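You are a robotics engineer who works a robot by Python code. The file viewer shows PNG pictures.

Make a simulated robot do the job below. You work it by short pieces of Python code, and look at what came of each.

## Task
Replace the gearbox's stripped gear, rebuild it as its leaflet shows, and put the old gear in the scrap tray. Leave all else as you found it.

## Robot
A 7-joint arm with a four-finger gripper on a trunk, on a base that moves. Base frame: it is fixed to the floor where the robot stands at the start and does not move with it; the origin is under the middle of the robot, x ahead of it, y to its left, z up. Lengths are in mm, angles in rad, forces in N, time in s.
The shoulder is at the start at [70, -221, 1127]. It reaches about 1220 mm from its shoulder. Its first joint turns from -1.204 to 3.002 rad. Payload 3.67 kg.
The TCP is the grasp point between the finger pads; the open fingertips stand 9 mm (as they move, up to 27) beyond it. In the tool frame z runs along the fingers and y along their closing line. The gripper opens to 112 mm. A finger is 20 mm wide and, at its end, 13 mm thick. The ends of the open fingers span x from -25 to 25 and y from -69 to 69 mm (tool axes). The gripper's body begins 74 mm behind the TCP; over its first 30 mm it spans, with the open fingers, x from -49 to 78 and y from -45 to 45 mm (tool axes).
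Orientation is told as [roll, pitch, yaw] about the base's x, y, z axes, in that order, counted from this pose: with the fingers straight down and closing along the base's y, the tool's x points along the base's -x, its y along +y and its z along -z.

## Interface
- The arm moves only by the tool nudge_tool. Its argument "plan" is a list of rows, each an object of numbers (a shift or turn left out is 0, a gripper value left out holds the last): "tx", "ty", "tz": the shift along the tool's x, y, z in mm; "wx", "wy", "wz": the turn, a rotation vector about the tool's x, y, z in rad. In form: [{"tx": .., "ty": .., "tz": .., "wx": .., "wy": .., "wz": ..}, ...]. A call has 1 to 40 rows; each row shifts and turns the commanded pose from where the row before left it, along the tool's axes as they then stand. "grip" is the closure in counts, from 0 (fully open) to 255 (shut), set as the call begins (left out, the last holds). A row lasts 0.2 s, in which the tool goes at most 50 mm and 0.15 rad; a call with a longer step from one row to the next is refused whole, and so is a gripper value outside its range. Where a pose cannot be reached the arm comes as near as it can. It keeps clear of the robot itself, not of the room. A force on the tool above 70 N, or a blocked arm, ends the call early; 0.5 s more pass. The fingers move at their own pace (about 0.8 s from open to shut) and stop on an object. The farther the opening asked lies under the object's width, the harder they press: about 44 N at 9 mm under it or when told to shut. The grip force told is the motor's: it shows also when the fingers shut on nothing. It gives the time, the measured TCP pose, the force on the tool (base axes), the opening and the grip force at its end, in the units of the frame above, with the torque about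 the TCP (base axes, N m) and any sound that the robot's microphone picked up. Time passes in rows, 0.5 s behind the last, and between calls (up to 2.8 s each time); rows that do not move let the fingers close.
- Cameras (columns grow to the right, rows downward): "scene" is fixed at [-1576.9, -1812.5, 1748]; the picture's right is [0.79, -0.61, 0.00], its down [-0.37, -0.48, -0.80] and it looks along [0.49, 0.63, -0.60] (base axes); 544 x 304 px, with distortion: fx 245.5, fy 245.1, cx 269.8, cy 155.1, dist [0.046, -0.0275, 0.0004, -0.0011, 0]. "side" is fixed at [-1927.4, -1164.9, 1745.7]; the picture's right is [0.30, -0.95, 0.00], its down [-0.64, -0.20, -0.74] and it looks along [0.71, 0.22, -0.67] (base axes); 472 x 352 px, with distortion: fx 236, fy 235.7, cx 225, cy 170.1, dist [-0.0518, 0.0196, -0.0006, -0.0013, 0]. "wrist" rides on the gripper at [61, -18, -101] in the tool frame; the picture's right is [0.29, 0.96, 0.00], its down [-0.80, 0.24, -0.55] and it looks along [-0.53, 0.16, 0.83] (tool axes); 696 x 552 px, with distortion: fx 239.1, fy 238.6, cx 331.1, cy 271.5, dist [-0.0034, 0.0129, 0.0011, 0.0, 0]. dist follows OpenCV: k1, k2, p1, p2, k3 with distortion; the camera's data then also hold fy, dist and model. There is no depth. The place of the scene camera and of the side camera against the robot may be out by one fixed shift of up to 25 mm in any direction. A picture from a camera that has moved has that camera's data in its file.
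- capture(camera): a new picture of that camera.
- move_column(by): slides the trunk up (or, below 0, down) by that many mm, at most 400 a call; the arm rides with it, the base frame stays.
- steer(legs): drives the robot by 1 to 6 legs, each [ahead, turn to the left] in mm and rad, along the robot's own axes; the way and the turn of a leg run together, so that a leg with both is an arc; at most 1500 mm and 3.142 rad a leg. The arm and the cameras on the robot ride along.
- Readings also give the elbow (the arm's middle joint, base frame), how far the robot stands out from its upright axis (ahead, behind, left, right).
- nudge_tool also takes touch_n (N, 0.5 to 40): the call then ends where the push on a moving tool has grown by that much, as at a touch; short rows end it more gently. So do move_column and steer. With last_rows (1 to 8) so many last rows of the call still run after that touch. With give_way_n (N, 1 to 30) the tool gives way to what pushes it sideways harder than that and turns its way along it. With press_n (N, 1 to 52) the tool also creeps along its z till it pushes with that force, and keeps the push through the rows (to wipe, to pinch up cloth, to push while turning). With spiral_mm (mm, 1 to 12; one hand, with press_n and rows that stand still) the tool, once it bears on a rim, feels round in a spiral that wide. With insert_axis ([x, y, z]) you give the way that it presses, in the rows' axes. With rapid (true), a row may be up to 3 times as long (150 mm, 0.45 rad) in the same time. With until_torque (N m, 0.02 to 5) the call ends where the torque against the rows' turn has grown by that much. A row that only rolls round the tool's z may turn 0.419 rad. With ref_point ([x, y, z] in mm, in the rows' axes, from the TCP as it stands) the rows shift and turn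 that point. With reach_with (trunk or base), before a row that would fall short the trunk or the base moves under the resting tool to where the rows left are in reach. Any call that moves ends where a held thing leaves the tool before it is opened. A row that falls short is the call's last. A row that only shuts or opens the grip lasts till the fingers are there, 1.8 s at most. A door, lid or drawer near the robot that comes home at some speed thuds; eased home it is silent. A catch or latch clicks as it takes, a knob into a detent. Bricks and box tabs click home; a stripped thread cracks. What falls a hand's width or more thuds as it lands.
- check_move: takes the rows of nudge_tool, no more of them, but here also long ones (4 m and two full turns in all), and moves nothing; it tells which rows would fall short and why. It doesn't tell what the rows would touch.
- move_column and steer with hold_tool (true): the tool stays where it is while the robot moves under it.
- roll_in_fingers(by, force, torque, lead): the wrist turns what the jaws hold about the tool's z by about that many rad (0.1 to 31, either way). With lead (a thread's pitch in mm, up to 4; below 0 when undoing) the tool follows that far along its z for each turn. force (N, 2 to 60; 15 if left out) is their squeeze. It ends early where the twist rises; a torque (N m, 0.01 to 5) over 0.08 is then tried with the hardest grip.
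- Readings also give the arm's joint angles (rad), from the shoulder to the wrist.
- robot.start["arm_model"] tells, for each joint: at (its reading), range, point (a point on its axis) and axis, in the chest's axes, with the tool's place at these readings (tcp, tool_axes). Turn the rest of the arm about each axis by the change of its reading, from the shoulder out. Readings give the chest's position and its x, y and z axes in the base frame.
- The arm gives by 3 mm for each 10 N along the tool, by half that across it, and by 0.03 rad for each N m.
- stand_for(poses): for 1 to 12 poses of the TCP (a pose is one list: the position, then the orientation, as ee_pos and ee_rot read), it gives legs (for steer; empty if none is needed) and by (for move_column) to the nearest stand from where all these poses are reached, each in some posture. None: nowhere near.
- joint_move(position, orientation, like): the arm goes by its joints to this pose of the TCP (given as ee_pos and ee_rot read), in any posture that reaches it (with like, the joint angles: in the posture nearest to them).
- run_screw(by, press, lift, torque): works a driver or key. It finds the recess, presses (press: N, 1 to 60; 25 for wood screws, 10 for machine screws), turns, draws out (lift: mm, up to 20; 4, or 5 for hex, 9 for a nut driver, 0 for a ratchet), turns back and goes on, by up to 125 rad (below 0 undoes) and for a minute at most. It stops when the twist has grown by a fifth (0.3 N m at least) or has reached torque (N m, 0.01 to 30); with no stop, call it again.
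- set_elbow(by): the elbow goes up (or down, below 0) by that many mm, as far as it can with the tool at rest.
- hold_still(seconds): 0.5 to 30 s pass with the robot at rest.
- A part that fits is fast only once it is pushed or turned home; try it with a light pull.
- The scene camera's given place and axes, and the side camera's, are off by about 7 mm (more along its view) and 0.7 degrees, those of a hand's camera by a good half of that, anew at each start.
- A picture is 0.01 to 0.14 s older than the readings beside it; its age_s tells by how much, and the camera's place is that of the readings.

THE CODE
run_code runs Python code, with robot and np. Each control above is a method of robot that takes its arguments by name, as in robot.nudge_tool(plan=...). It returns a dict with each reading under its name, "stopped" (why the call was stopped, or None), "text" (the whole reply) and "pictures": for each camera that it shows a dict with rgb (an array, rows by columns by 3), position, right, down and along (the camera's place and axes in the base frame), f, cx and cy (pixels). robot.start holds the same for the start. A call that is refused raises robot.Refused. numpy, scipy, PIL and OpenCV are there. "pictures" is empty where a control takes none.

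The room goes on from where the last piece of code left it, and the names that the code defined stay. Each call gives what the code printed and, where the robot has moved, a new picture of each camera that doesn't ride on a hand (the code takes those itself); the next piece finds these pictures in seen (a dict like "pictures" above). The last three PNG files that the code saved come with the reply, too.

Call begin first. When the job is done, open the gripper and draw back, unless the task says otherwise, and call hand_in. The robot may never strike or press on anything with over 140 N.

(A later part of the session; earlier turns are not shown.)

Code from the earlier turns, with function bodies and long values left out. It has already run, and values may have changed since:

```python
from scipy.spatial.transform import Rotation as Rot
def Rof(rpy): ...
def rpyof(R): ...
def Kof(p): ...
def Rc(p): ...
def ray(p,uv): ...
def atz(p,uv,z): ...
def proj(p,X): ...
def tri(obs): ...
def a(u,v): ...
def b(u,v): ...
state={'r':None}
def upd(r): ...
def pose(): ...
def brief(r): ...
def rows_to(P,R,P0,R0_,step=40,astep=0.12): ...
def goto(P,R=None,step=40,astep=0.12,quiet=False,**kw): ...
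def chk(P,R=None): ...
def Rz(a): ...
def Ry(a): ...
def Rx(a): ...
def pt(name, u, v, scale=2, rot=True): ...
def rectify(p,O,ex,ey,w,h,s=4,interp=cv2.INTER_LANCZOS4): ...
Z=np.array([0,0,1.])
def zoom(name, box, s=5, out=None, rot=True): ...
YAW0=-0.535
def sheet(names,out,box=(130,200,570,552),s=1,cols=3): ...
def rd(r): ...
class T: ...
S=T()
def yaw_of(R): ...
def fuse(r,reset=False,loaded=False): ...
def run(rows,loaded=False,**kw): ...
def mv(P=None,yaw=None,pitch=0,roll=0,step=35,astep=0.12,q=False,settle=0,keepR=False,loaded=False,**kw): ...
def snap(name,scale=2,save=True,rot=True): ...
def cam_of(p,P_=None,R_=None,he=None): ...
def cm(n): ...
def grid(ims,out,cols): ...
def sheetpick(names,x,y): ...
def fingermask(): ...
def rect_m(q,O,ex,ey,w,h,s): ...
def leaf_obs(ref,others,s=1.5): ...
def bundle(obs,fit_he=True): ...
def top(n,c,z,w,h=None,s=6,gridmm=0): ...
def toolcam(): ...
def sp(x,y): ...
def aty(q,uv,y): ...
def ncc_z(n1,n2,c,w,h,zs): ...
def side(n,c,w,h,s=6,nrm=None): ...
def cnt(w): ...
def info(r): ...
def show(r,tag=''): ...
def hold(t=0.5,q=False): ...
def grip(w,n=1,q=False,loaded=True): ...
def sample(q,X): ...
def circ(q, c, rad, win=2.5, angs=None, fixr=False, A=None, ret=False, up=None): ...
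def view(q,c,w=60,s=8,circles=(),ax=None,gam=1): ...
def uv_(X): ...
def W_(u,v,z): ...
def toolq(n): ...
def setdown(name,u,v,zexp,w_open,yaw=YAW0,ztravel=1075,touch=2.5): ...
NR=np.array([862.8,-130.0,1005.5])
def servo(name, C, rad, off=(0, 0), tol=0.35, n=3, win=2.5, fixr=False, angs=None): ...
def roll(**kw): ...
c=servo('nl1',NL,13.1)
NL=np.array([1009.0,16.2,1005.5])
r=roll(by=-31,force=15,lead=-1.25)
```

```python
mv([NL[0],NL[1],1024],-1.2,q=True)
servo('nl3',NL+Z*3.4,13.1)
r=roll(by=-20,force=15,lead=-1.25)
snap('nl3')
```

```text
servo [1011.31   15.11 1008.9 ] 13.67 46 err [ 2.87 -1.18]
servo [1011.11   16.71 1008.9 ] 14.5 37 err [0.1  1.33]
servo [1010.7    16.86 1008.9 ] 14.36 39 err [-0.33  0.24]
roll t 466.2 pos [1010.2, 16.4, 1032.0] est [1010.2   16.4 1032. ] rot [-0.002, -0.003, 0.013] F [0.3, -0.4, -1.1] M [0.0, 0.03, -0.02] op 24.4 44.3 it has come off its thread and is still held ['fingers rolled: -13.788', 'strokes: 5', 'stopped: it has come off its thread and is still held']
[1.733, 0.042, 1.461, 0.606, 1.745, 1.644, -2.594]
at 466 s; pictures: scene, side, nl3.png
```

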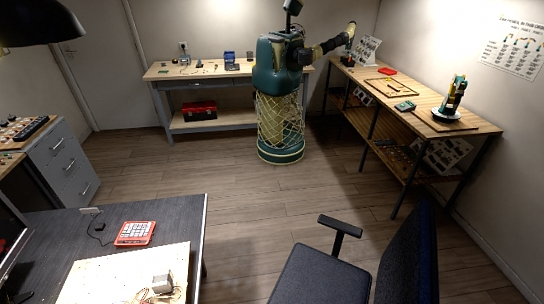

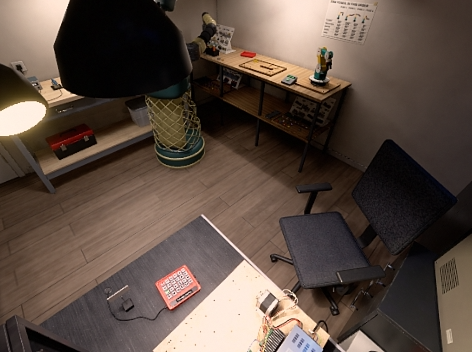

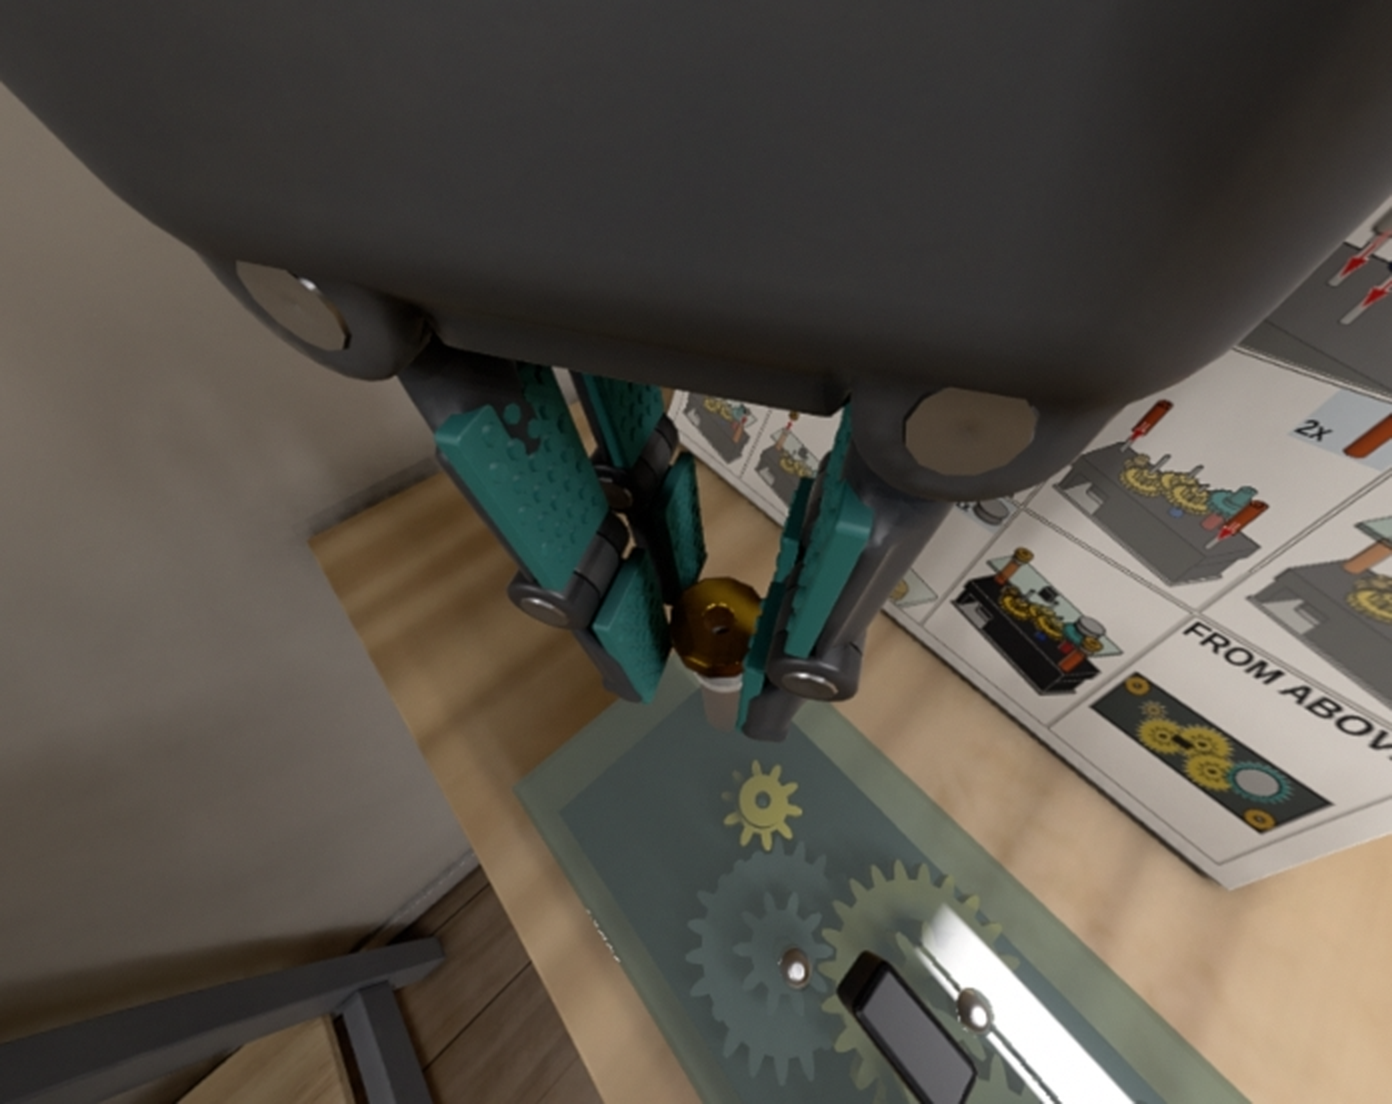

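```python
def lift(d,step=1.5,touch=5):
    r=mv(S.P+Z*d,keepR=True,step=step,touch_n=touch)
    if r['stopped']: raise RuntimeError('lift stopped')
    return r
lift(12)
mv(S.P+Z*20,keepR=True,step=10,q=True);snap('nl4',save=False)
setdown('nutL',330,-40,889,36)
mv([S.P[0],S.P[1],1075],q=True)
grip(32,q=True,loaded=False)
mv([NR[0],NR[1],1075],YAW0,q=True)
mv([NR[0],NR[1],1035],step=12,q=True);hold(q=True);snap('wR1')
ST_R=np.array([NR[0],NR[1],1003.7])
print(circ(cm('wR1'),ST_R,3.3,win=1.5),circ(cm('wR1'),[NR[0],NR[1],992],11,win=2))
grid([view(cm('wR1'),ST_R,40,14,[3.3]),view(cm('wR1'),[NR[0],NR[1],992],40,14,[11,4])],'sh.png',2)
```

```text
t 468.3 pos [1009.1, 16.2, 1043.5] est [1009.6   16.3 1043.8] rot [0.0, -0.003, 0.013] F [-0.8, 0.5, -1.1] M [0.03, -0.02, 0.02] op 24.4 43.1  
 t 477.8 pos [727.5, -324.3, 891.5] est [ 727.5 -324.3  891.5] rot [-0.001, -0.001, -0.53] F [0.3, 0.8, -1.2] M [0.01, 0.01, -0.03] op 24.4 44.4 stopped in row 7: TOUCH 
hold t 478.3 pos [727.6, -324.3, 891.5] est [ 727.5 -324.3  891.5] rot [-0.001, -0.001, -0.53] F [-1.0, 0.0, -0.3] M [-0.02, 0.01, 0.01] op 24.4 43.8  ['mean force: [-0.1, -0.04, 0.0]']
grip t 479.0 pos [727.0, -324.3, 891.0] est [ 727.5 -324.3  891.5] rot [-0.001, 0.001, -0.53] F [-0.4, 1.2, -0.1] M [0.03, -0.02, 0.01] op 36.1 0.0  ['mean force: [-0.19, 0.34, 0.11]']
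(array([ 862.643, -129.648, 1003.7  ]), np.float64(3.285094903818633), 43) (array([ 862.512, -130.59 ,  992.   ]), np.float64(11.596233728008832), 56)
at 486 s; pictures: scene, side, nutL_up.png, wR1.png, sh.png
```

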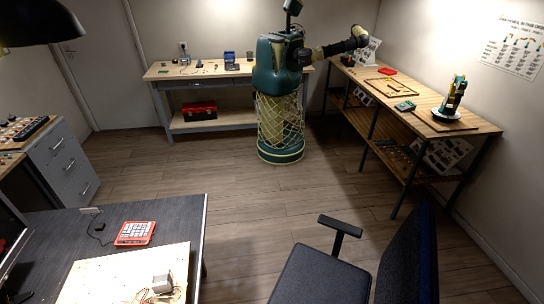

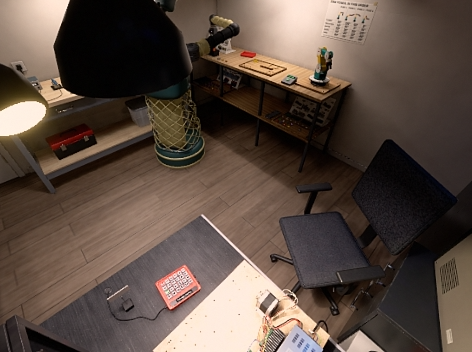

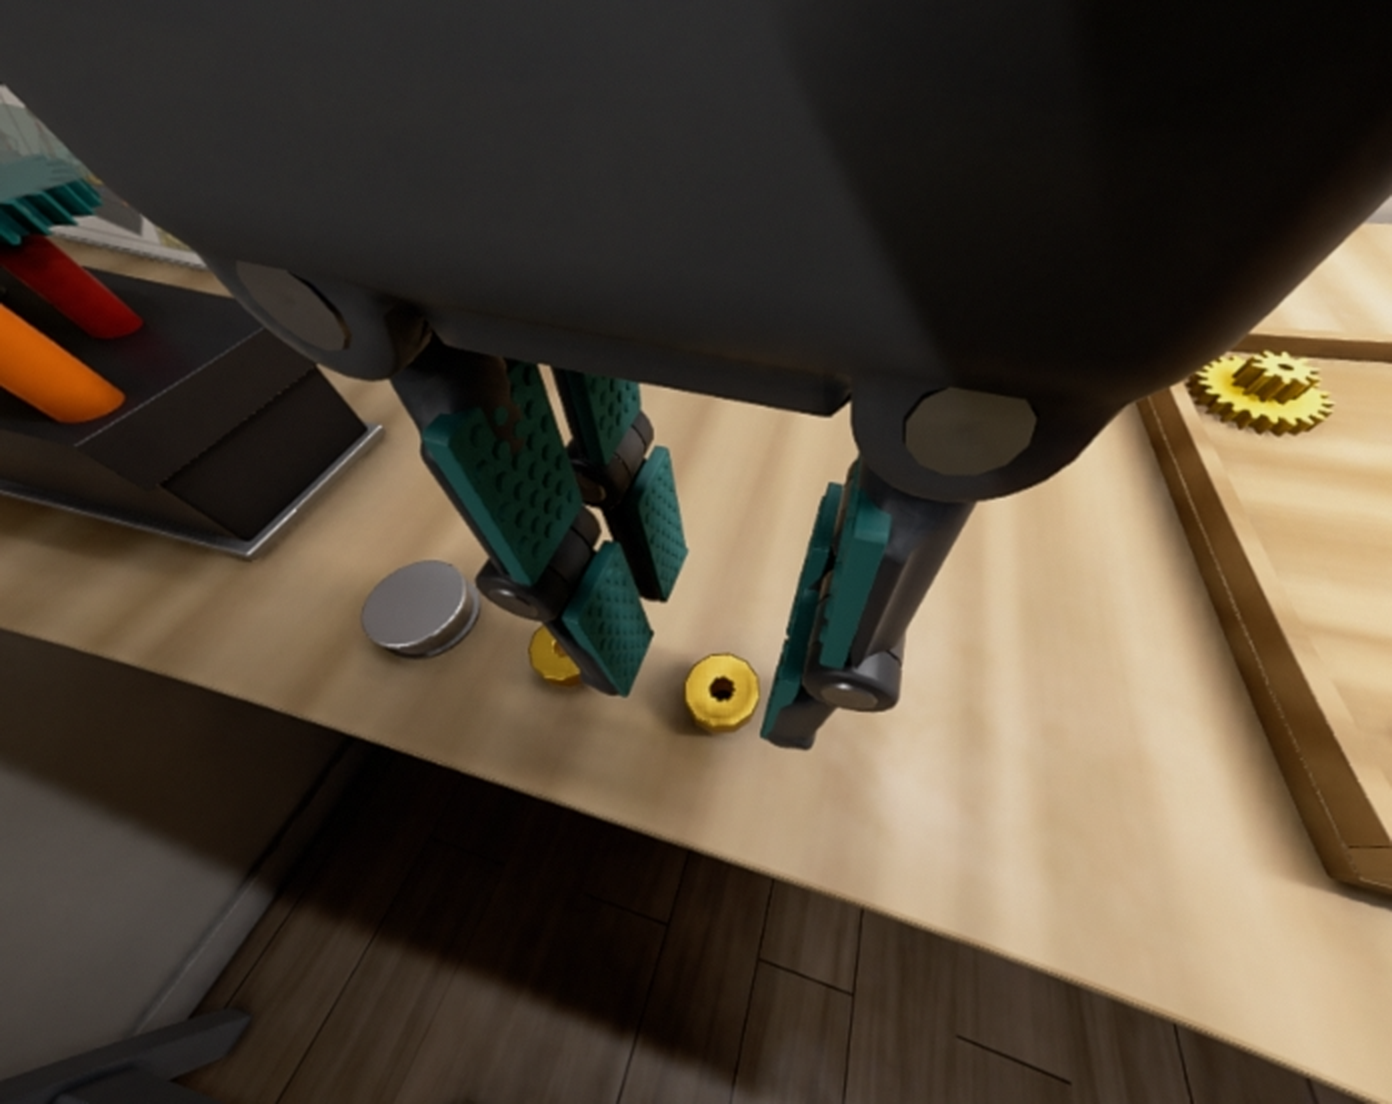

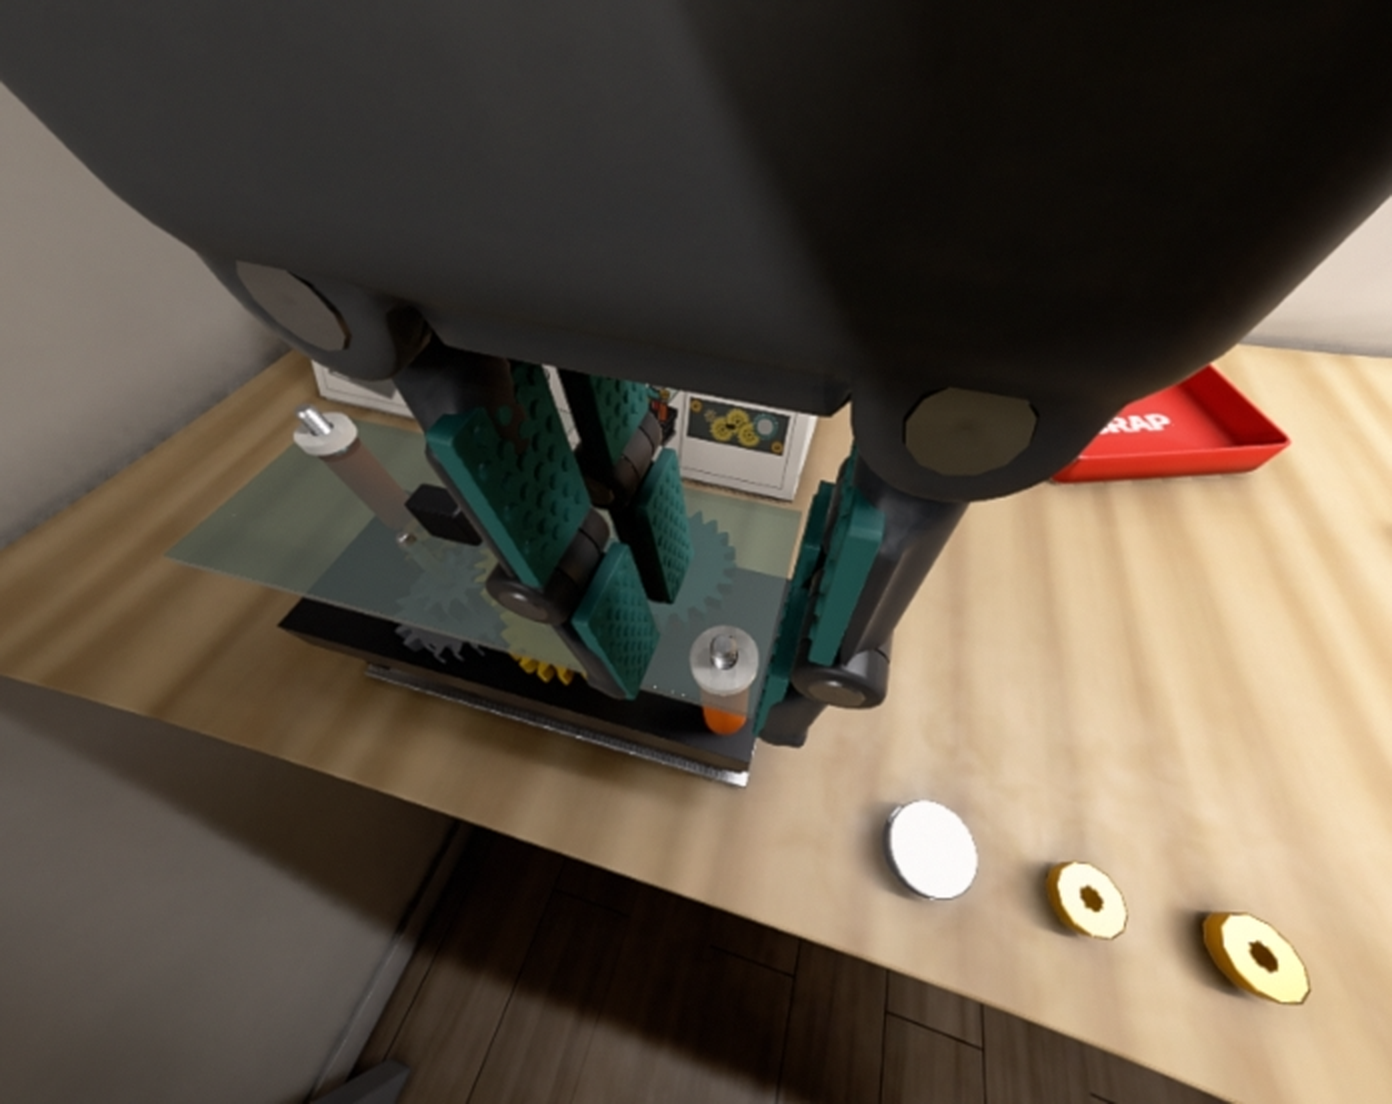

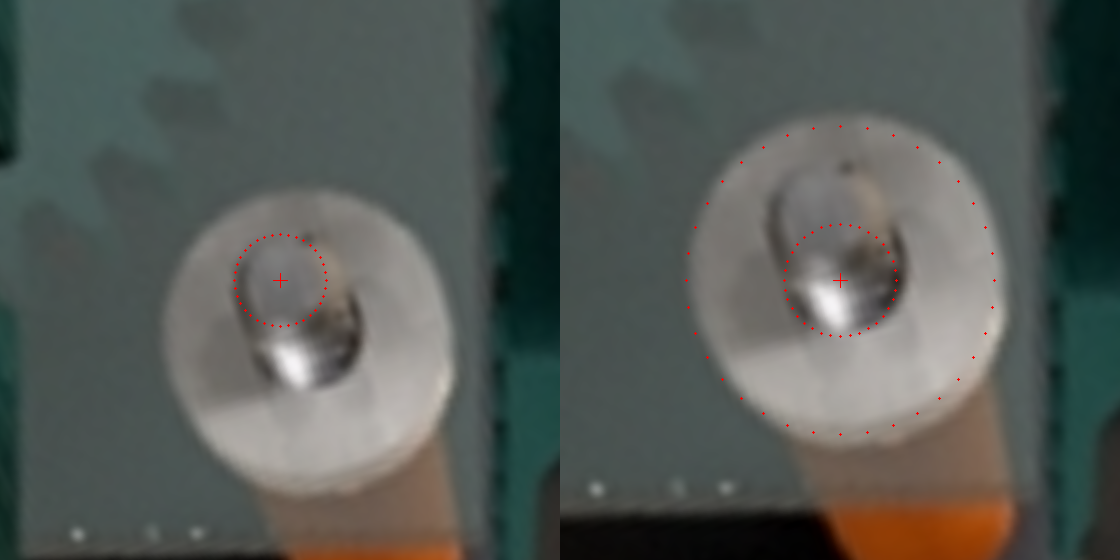

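```python
mv([862.7,-130.2,1017],step=6,q=True)
r=mv([862.7,-130.2,1005],step=1,touch_n=3);hold()
zc=S.P[2]
mv(S.P+Z*1.0,keepR=True,q=True);hold()
snap('wR2',save=False)
c,rad,k=circ(cm('wR2'),[NR[0],NR[1],993],11,win=2);print(c,rad,k,circ(toolq('wR2'),[0,0,19],11))
grid([view(cm('wR2'),c,50,14,[rad])],'sh.png',1)
```

```text
t 488.9 pos [862.8, -128.0, 1012.7] est [ 862.8 -128.  1012.7] rot [0.001, -0.001, -0.539] F [0.5, 0.0, 0.3] M [0.04, -0.02, 0.02] op 31.8 0.3 stopped in row 6: TOUCH 
hold t 489.4 pos [862.8, -128.0, 1012.7] est [ 862.8 -128.  1012.7] rot [0.001, -0.001, -0.539] F [-0.9, 1.0, 1.5] M [0.04, -0.03, -0.03] op 31.8 0.1  ['mean force: [-0.04, 0.44, 0.92]']
hold t 490.6 pos [863.6, -129.0, 1014.7] est [ 863.2 -128.5 1014.2] rot [-0.001, -0.001, -0.539] F [0.3, -0.6, -0.3] M [0.02, 0.01, 0.0] op 31.8 0.1  ['mean force: [0.01, 0.06, -0.18]']
[ 862.23  -129.844  993.   ] 11.55186884063053 56 (array([ 1.15 , -1.962, 19.   ]), np.float64(11.33089800839966), 56)
at 491 s; pictures: scene, side, sh.png
```

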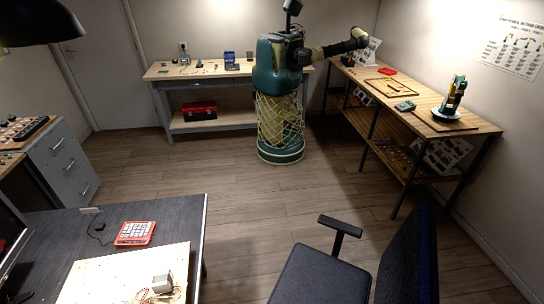

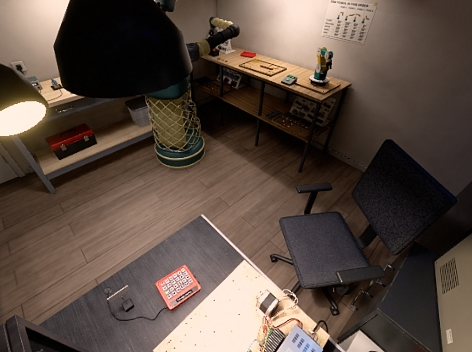

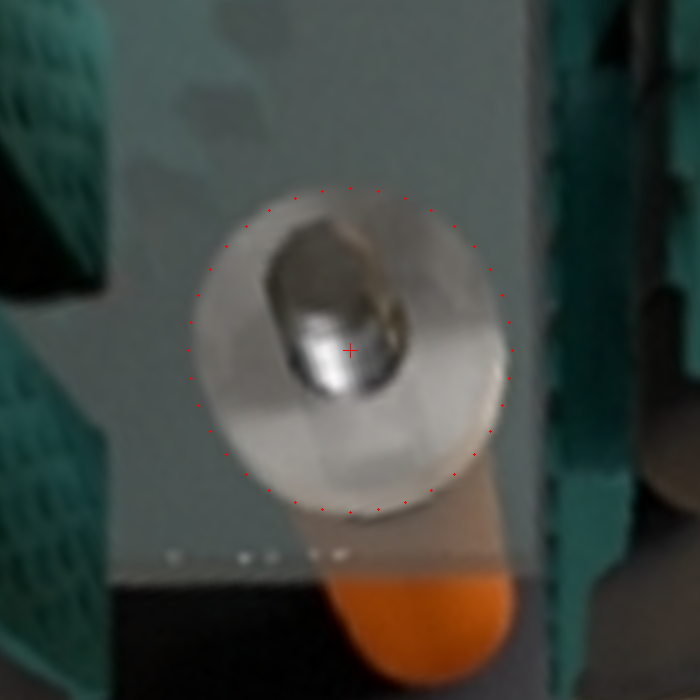

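```python
def run(rows,loaded=False,**kw):
    r=robot.nudge_tool(plan=rows,**kw)
    Pa,Ra=S.P.copy(),S.R.copy()
    for w in rows:
        S.P=S.P+S.R@np.array([w.get('tx',0),w.get('ty',0),w.get('tz',0)],float)
        S.R=S.R@Rot.from_rotvec([w.get('wx',0),w.get('wy',0),w.get('wz',0)]).as_matrix();S.yaw=yaw_of(S.R)
    bad=bool(r['stopped']) or 'out of reach' in r['text'] or any(k in kw for k in('press_n','give_way_n'))
    if bad and np.linalg.norm(Rot.from_matrix(S.R.T@Rof(r['ee_rot'])).as_rotvec())>0.012:
        S.R=Rof(r['ee_rot']);S.nr=1
    if r['stopped'] and "lies on the row's line" in r['stopped'] and abs(S.P[2]-Pa[2])>3*np.linalg.norm((S.P-Pa)[:2]):
        f=(r['ee_pos'][2]-Pa[2])/(S.P[2]-Pa[2]);S.P=Pa+(S.P-Pa)*f;S.n=min(S.n,4)
        return fuse(r,loaded=True)
    return fuse(r,reset=bad,loaded=loaded)
mv(S.P+np.array([0.1,-1.5,-0.6]),keepR=True,q=True)
grip(25,2);grip(13,3);hold()
snap('wR3',save=False)
lift(20)
snap('wR4')
grid([view(toolq(n),[0,0,19.5],40,14,[11,4.3],ax=(np.array([0,-1.,0]),np.array([-1.,0,0]))) for n in['wR3','wR4']],'sh.png',2)
```

```text
grip t 491.9 pos [862.2, -130.6, 1012.7] est [ 862.8 -130.  1013.4] rot [-0.001, -0.001, -0.539] F [-0.4, 0.1, -0.1] M [-0.02, 0.02, 0.01] op 25.1 0.0  ['mean force: [-0.06, 0.03, -0.1]']
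grip t 492.9 pos [862.3, -129.6, 1013.3] est [ 862.8 -130.  1013.4] rot [-0.001, -0.001, -0.539] F [-1.1, 0.1, 0.7] M [0.05, 0.01, -0.01] op 17.9 18.2  ['mean force: [0.06, -0.04, -0.16]']
hold t 493.4 pos [862.3, -129.6, 1013.3] est [ 862.8 -130.  1013.4] rot [-0.001, -0.001, -0.539] F [0.1, -0.1, 0.1] M [0.01, -0.01, -0.01] op 17.9 18.4  ['mean force: [-0.23, -0.05, 0.28]']
 t 496.7 pos [862.5, -130.3, 1033.5] est [ 862.8 -130.1 1033.4] rot [0.001, -0.001, -0.539] F [0.3, 0.8, 0.4] M [0.03, 0.01, 0.0] op 17.9 18.9
at 497 s; pictures: scene, side, wR4.png, sh.png
```

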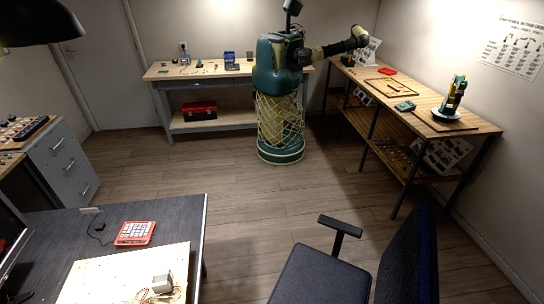

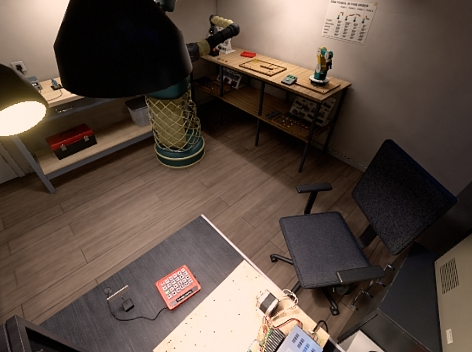

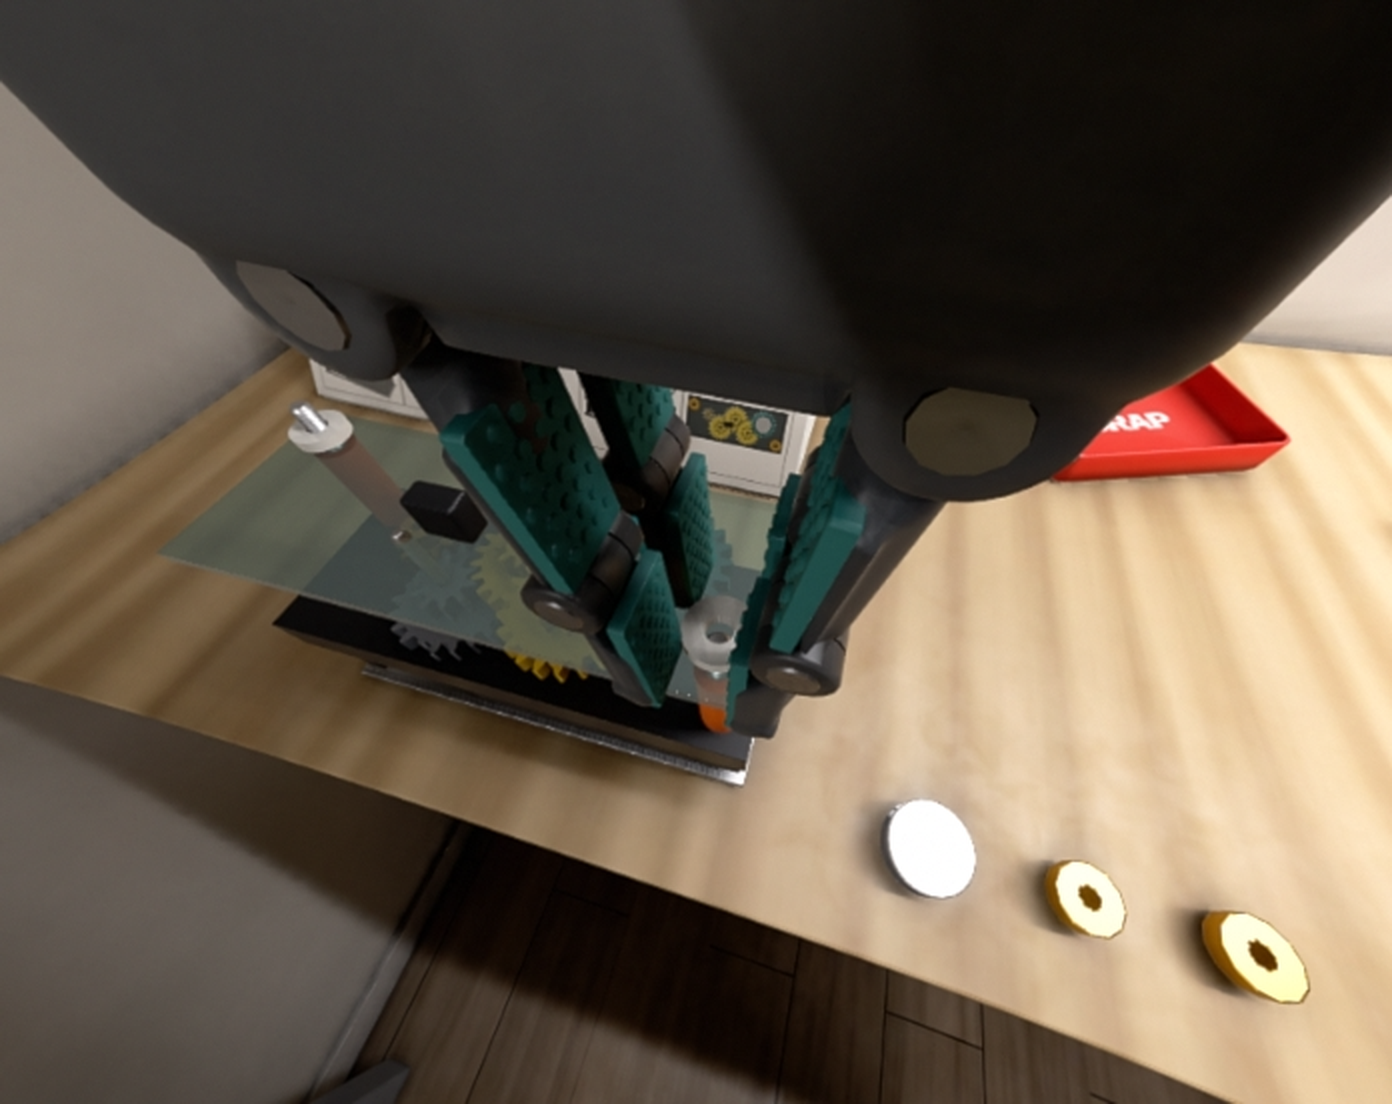

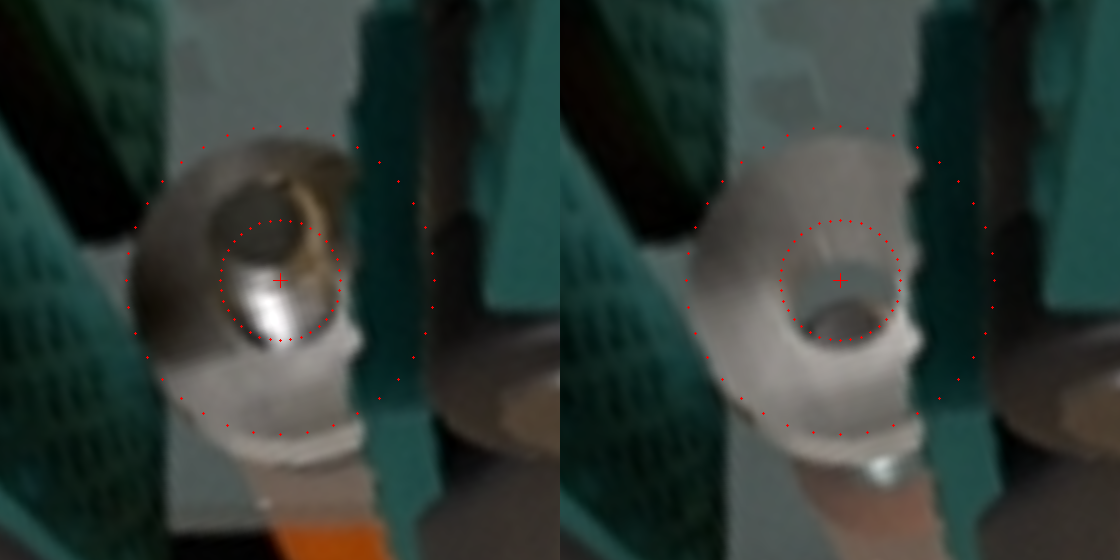

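```python
TAX=(np.array([0,-1.,0]),np.array([-1.,0,0]))
setdown('wR',388,-40,888,30,touch=3)
mv([S.P[0],S.P[1],1075],q=True)
grip(32,q=True,loaded=False)
mv([NL[0]+0.3,NL[1],1075],YAW0,q=True)
mv([NL[0]+0.3,NL[1],1035],step=12,q=True)
mv([NL[0]+0.3,NL[1],1018],step=6,q=True)
r=mv([NL[0]+0.3,NL[1],1005],step=1,touch_n=3);hold()
mv(S.P+Z*1.0,keepR=True,q=True);hold()
snap('wL2',save=False)
print(circ(toolq('wL2'),[0,0,19],11))
grid([view(toolq(n),[0,0,19.5],40,14,[11,4.3],ax=TAX) for n in['wR2','wL2']],'sh.png',2)
```

```text
t 506.7 pos [698.3, -374.2, 887.6] est [ 697.8 -373.4  887.6] rot [-0.002, 0.001, -0.529] F [0.4, -0.4, 1.6] M [-0.02, 0.0, 0.02] op 17.9 17.9 stopped in row 10: TOUCH 
hold t 507.2 pos [698.3, -374.2, 887.6] est [ 697.8 -373.4  887.6] rot [-0.002, 0.003, -0.529] F [0.5, 0.4, 1.8] M [-0.01, -0.01, 0.0] op 17.9 18.5  ['mean force: [0.13, 0.49, 1.38]']
grip t 508.0 pos [699.0, -372.9, 886.2] est [ 697.8 -373.4  887.6] rot [-0.002, 0.001, -0.531] F [-1.5, -0.3, 1.0] M [-0.03, -0.03, -0.01] op 30.0 0.0  ['mean force: [-0.19, 0.3, 1.27]']
 t 519.8 pos [1010.4, 17.1, 1013.4] est [1009.4   16.1 1013.4] rot [0.001, 0.001, -0.53] F [0.0, 0.3, 0.8] M [-0.04, 0.02, 0.01] op 31.9 0.0 stopped in row 9: TOUCH 
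hold t 520.3 pos [1010.4, 17.2, 1013.4] est [1009.4   16.1 1013.4] rot [0.001, 0.001, -0.53] F [0.3, -0.8, -0.8] M [-0.02, -0.02, -0.03] op 31.9 0.3  ['mean force: [0.05, -0.18, 1.02]']
hold t 521.4 pos [1009.6, 16.2, 1014.1] est [1009.4   16.1 1014.3] rot [0.001, 0.001, -0.53] F [0.2, 0.4, -0.4] M [0.0, 0.01, 0.03] op 31.9 0.1  ['mean force: [0.16, -0.08, -0.14]']
(array([ 0.663, -0.813, 19.   ]), np.float64(11.458979800736074), 47)
at 521 s; pictures: scene, side, wR_up.png, sh.png
```

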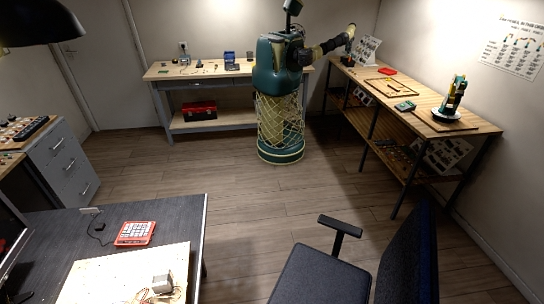

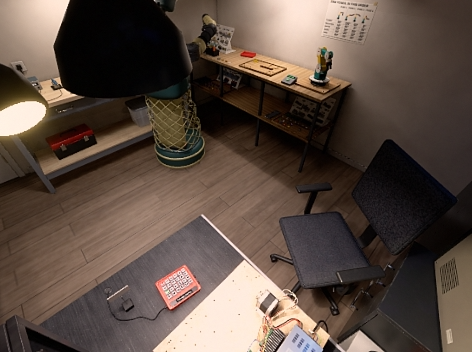

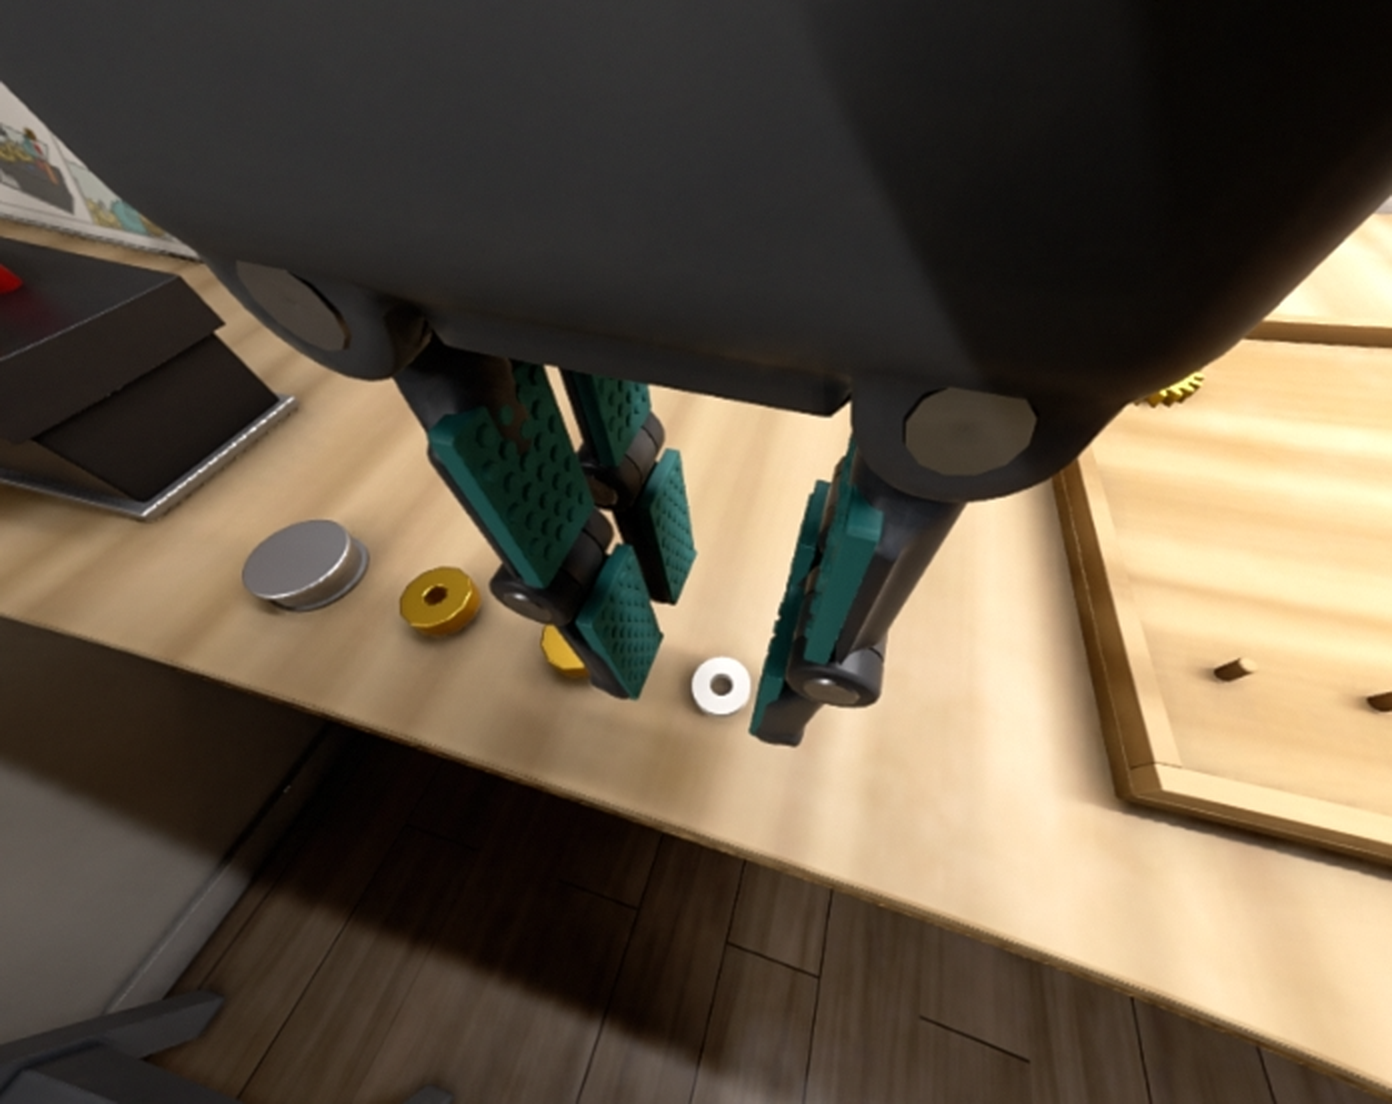

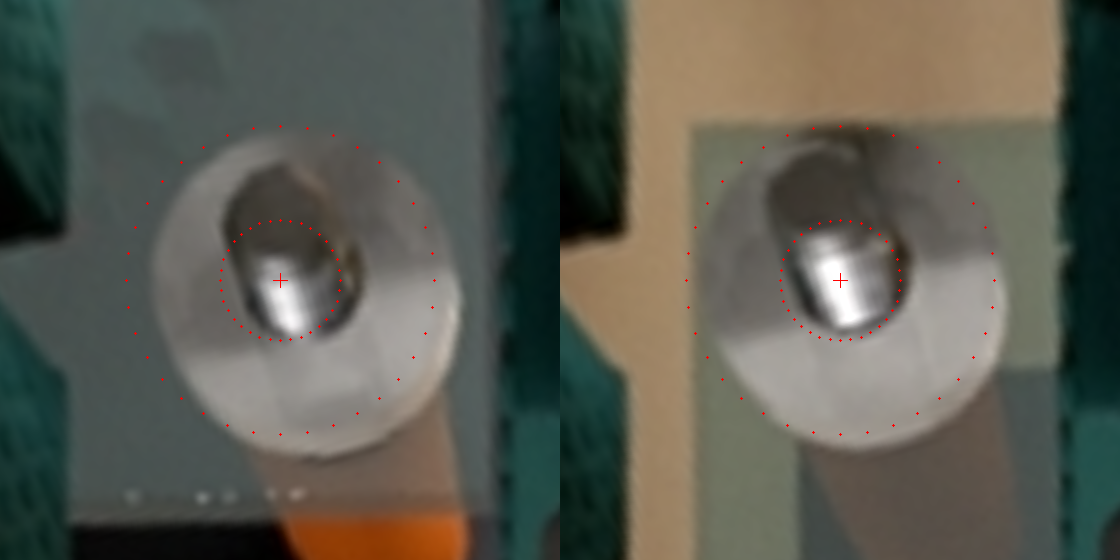

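```python
mv(S.P+S.R@np.array([-0.5,-0.5,0.5]),keepR=True,q=True)
grip(25,2,q=True);grip(13,3);hold()
snap('wL3',save=False)
lift(20)
snap('wL4',save=False)
assert state['r']['opening']>15
setdown('wL',442,-40,888,30,touch=3)
mv([S.P[0],S.P[1],1075],q=True)
HND=W_(-19,4,1006)
mv([HND[0],HND[1],1075],YAW0,q=True);hold(q=True);snap('h0',save=False)
mv([HND[0],HND[1],1045],YAW0,q=True);hold(q=True);snap('h1')
grid([view(cm(n),HND,60,10) for n in['h0','h1','d1','d4','d6','e2']],'sh.png',3)
```

```text
grip t 523.7 pos [1009.3, 16.0, 1012.9] est [1009.4   15.5 1013.8] rot [0.003, 0.001, -0.53] F [0.8, -1.1, 1.1] M [0.0, -0.08, -0.01] op 18.1 18.6  ['mean force: [1.07, -0.22, 0.39]']
hold t 524.2 pos [1009.3, 16.1, 1012.9] est [1009.4   15.5 1013.8] rot [0.003, 0.001, -0.53] F [1.3, -0.2, 0.6] M [-0.01, -0.03, -0.01] op 18.1 18.8  ['mean force: [1.73, -0.52, 0.91]']
 t 527.4 pos [1010.0, 15.5, 1033.4] est [1009.5   15.5 1033.7] rot [0.001, 0.003, -0.53] F [0.2, -0.1, 0.4] M [0.0, 0.01, -0.01] op 18.1 18.3  
 t 537.6 pos [672.0, -420.2, 887.5] est [ 670.1 -419.7  887.5] rot [0.0, -0.001, -0.538] F [-0.6, 0.8, 1.1] M [0.03, -0.02, 0.0] op 18.1 18.6 stopped in row 8: TOUCH 
hold t 538.1 pos [671.9, -420.2, 887.5] est [ 670.1 -419.7  887.5] rot [-0.001, -0.001, -0.538] F [1.6, -0.1, 1.6] M [0.01, -0.03, -0.01] op 18.1 17.9  ['mean force: [0.09, -0.12, 1.81]']
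grip t 539.5 pos [670.3, -420.0, 889.5] est [ 670.1 -419.7  887.5] rot [0.0, -0.001, -0.538] F [0.0, 0.5, 0.3] M [-0.02, -0.04, 0.01] op 29.9 0.0  ['mean force: [0.01, -0.07, 0.45]']
at 549 s; pictures: scene, side, wL_up.png, h1.png, sh.png
```

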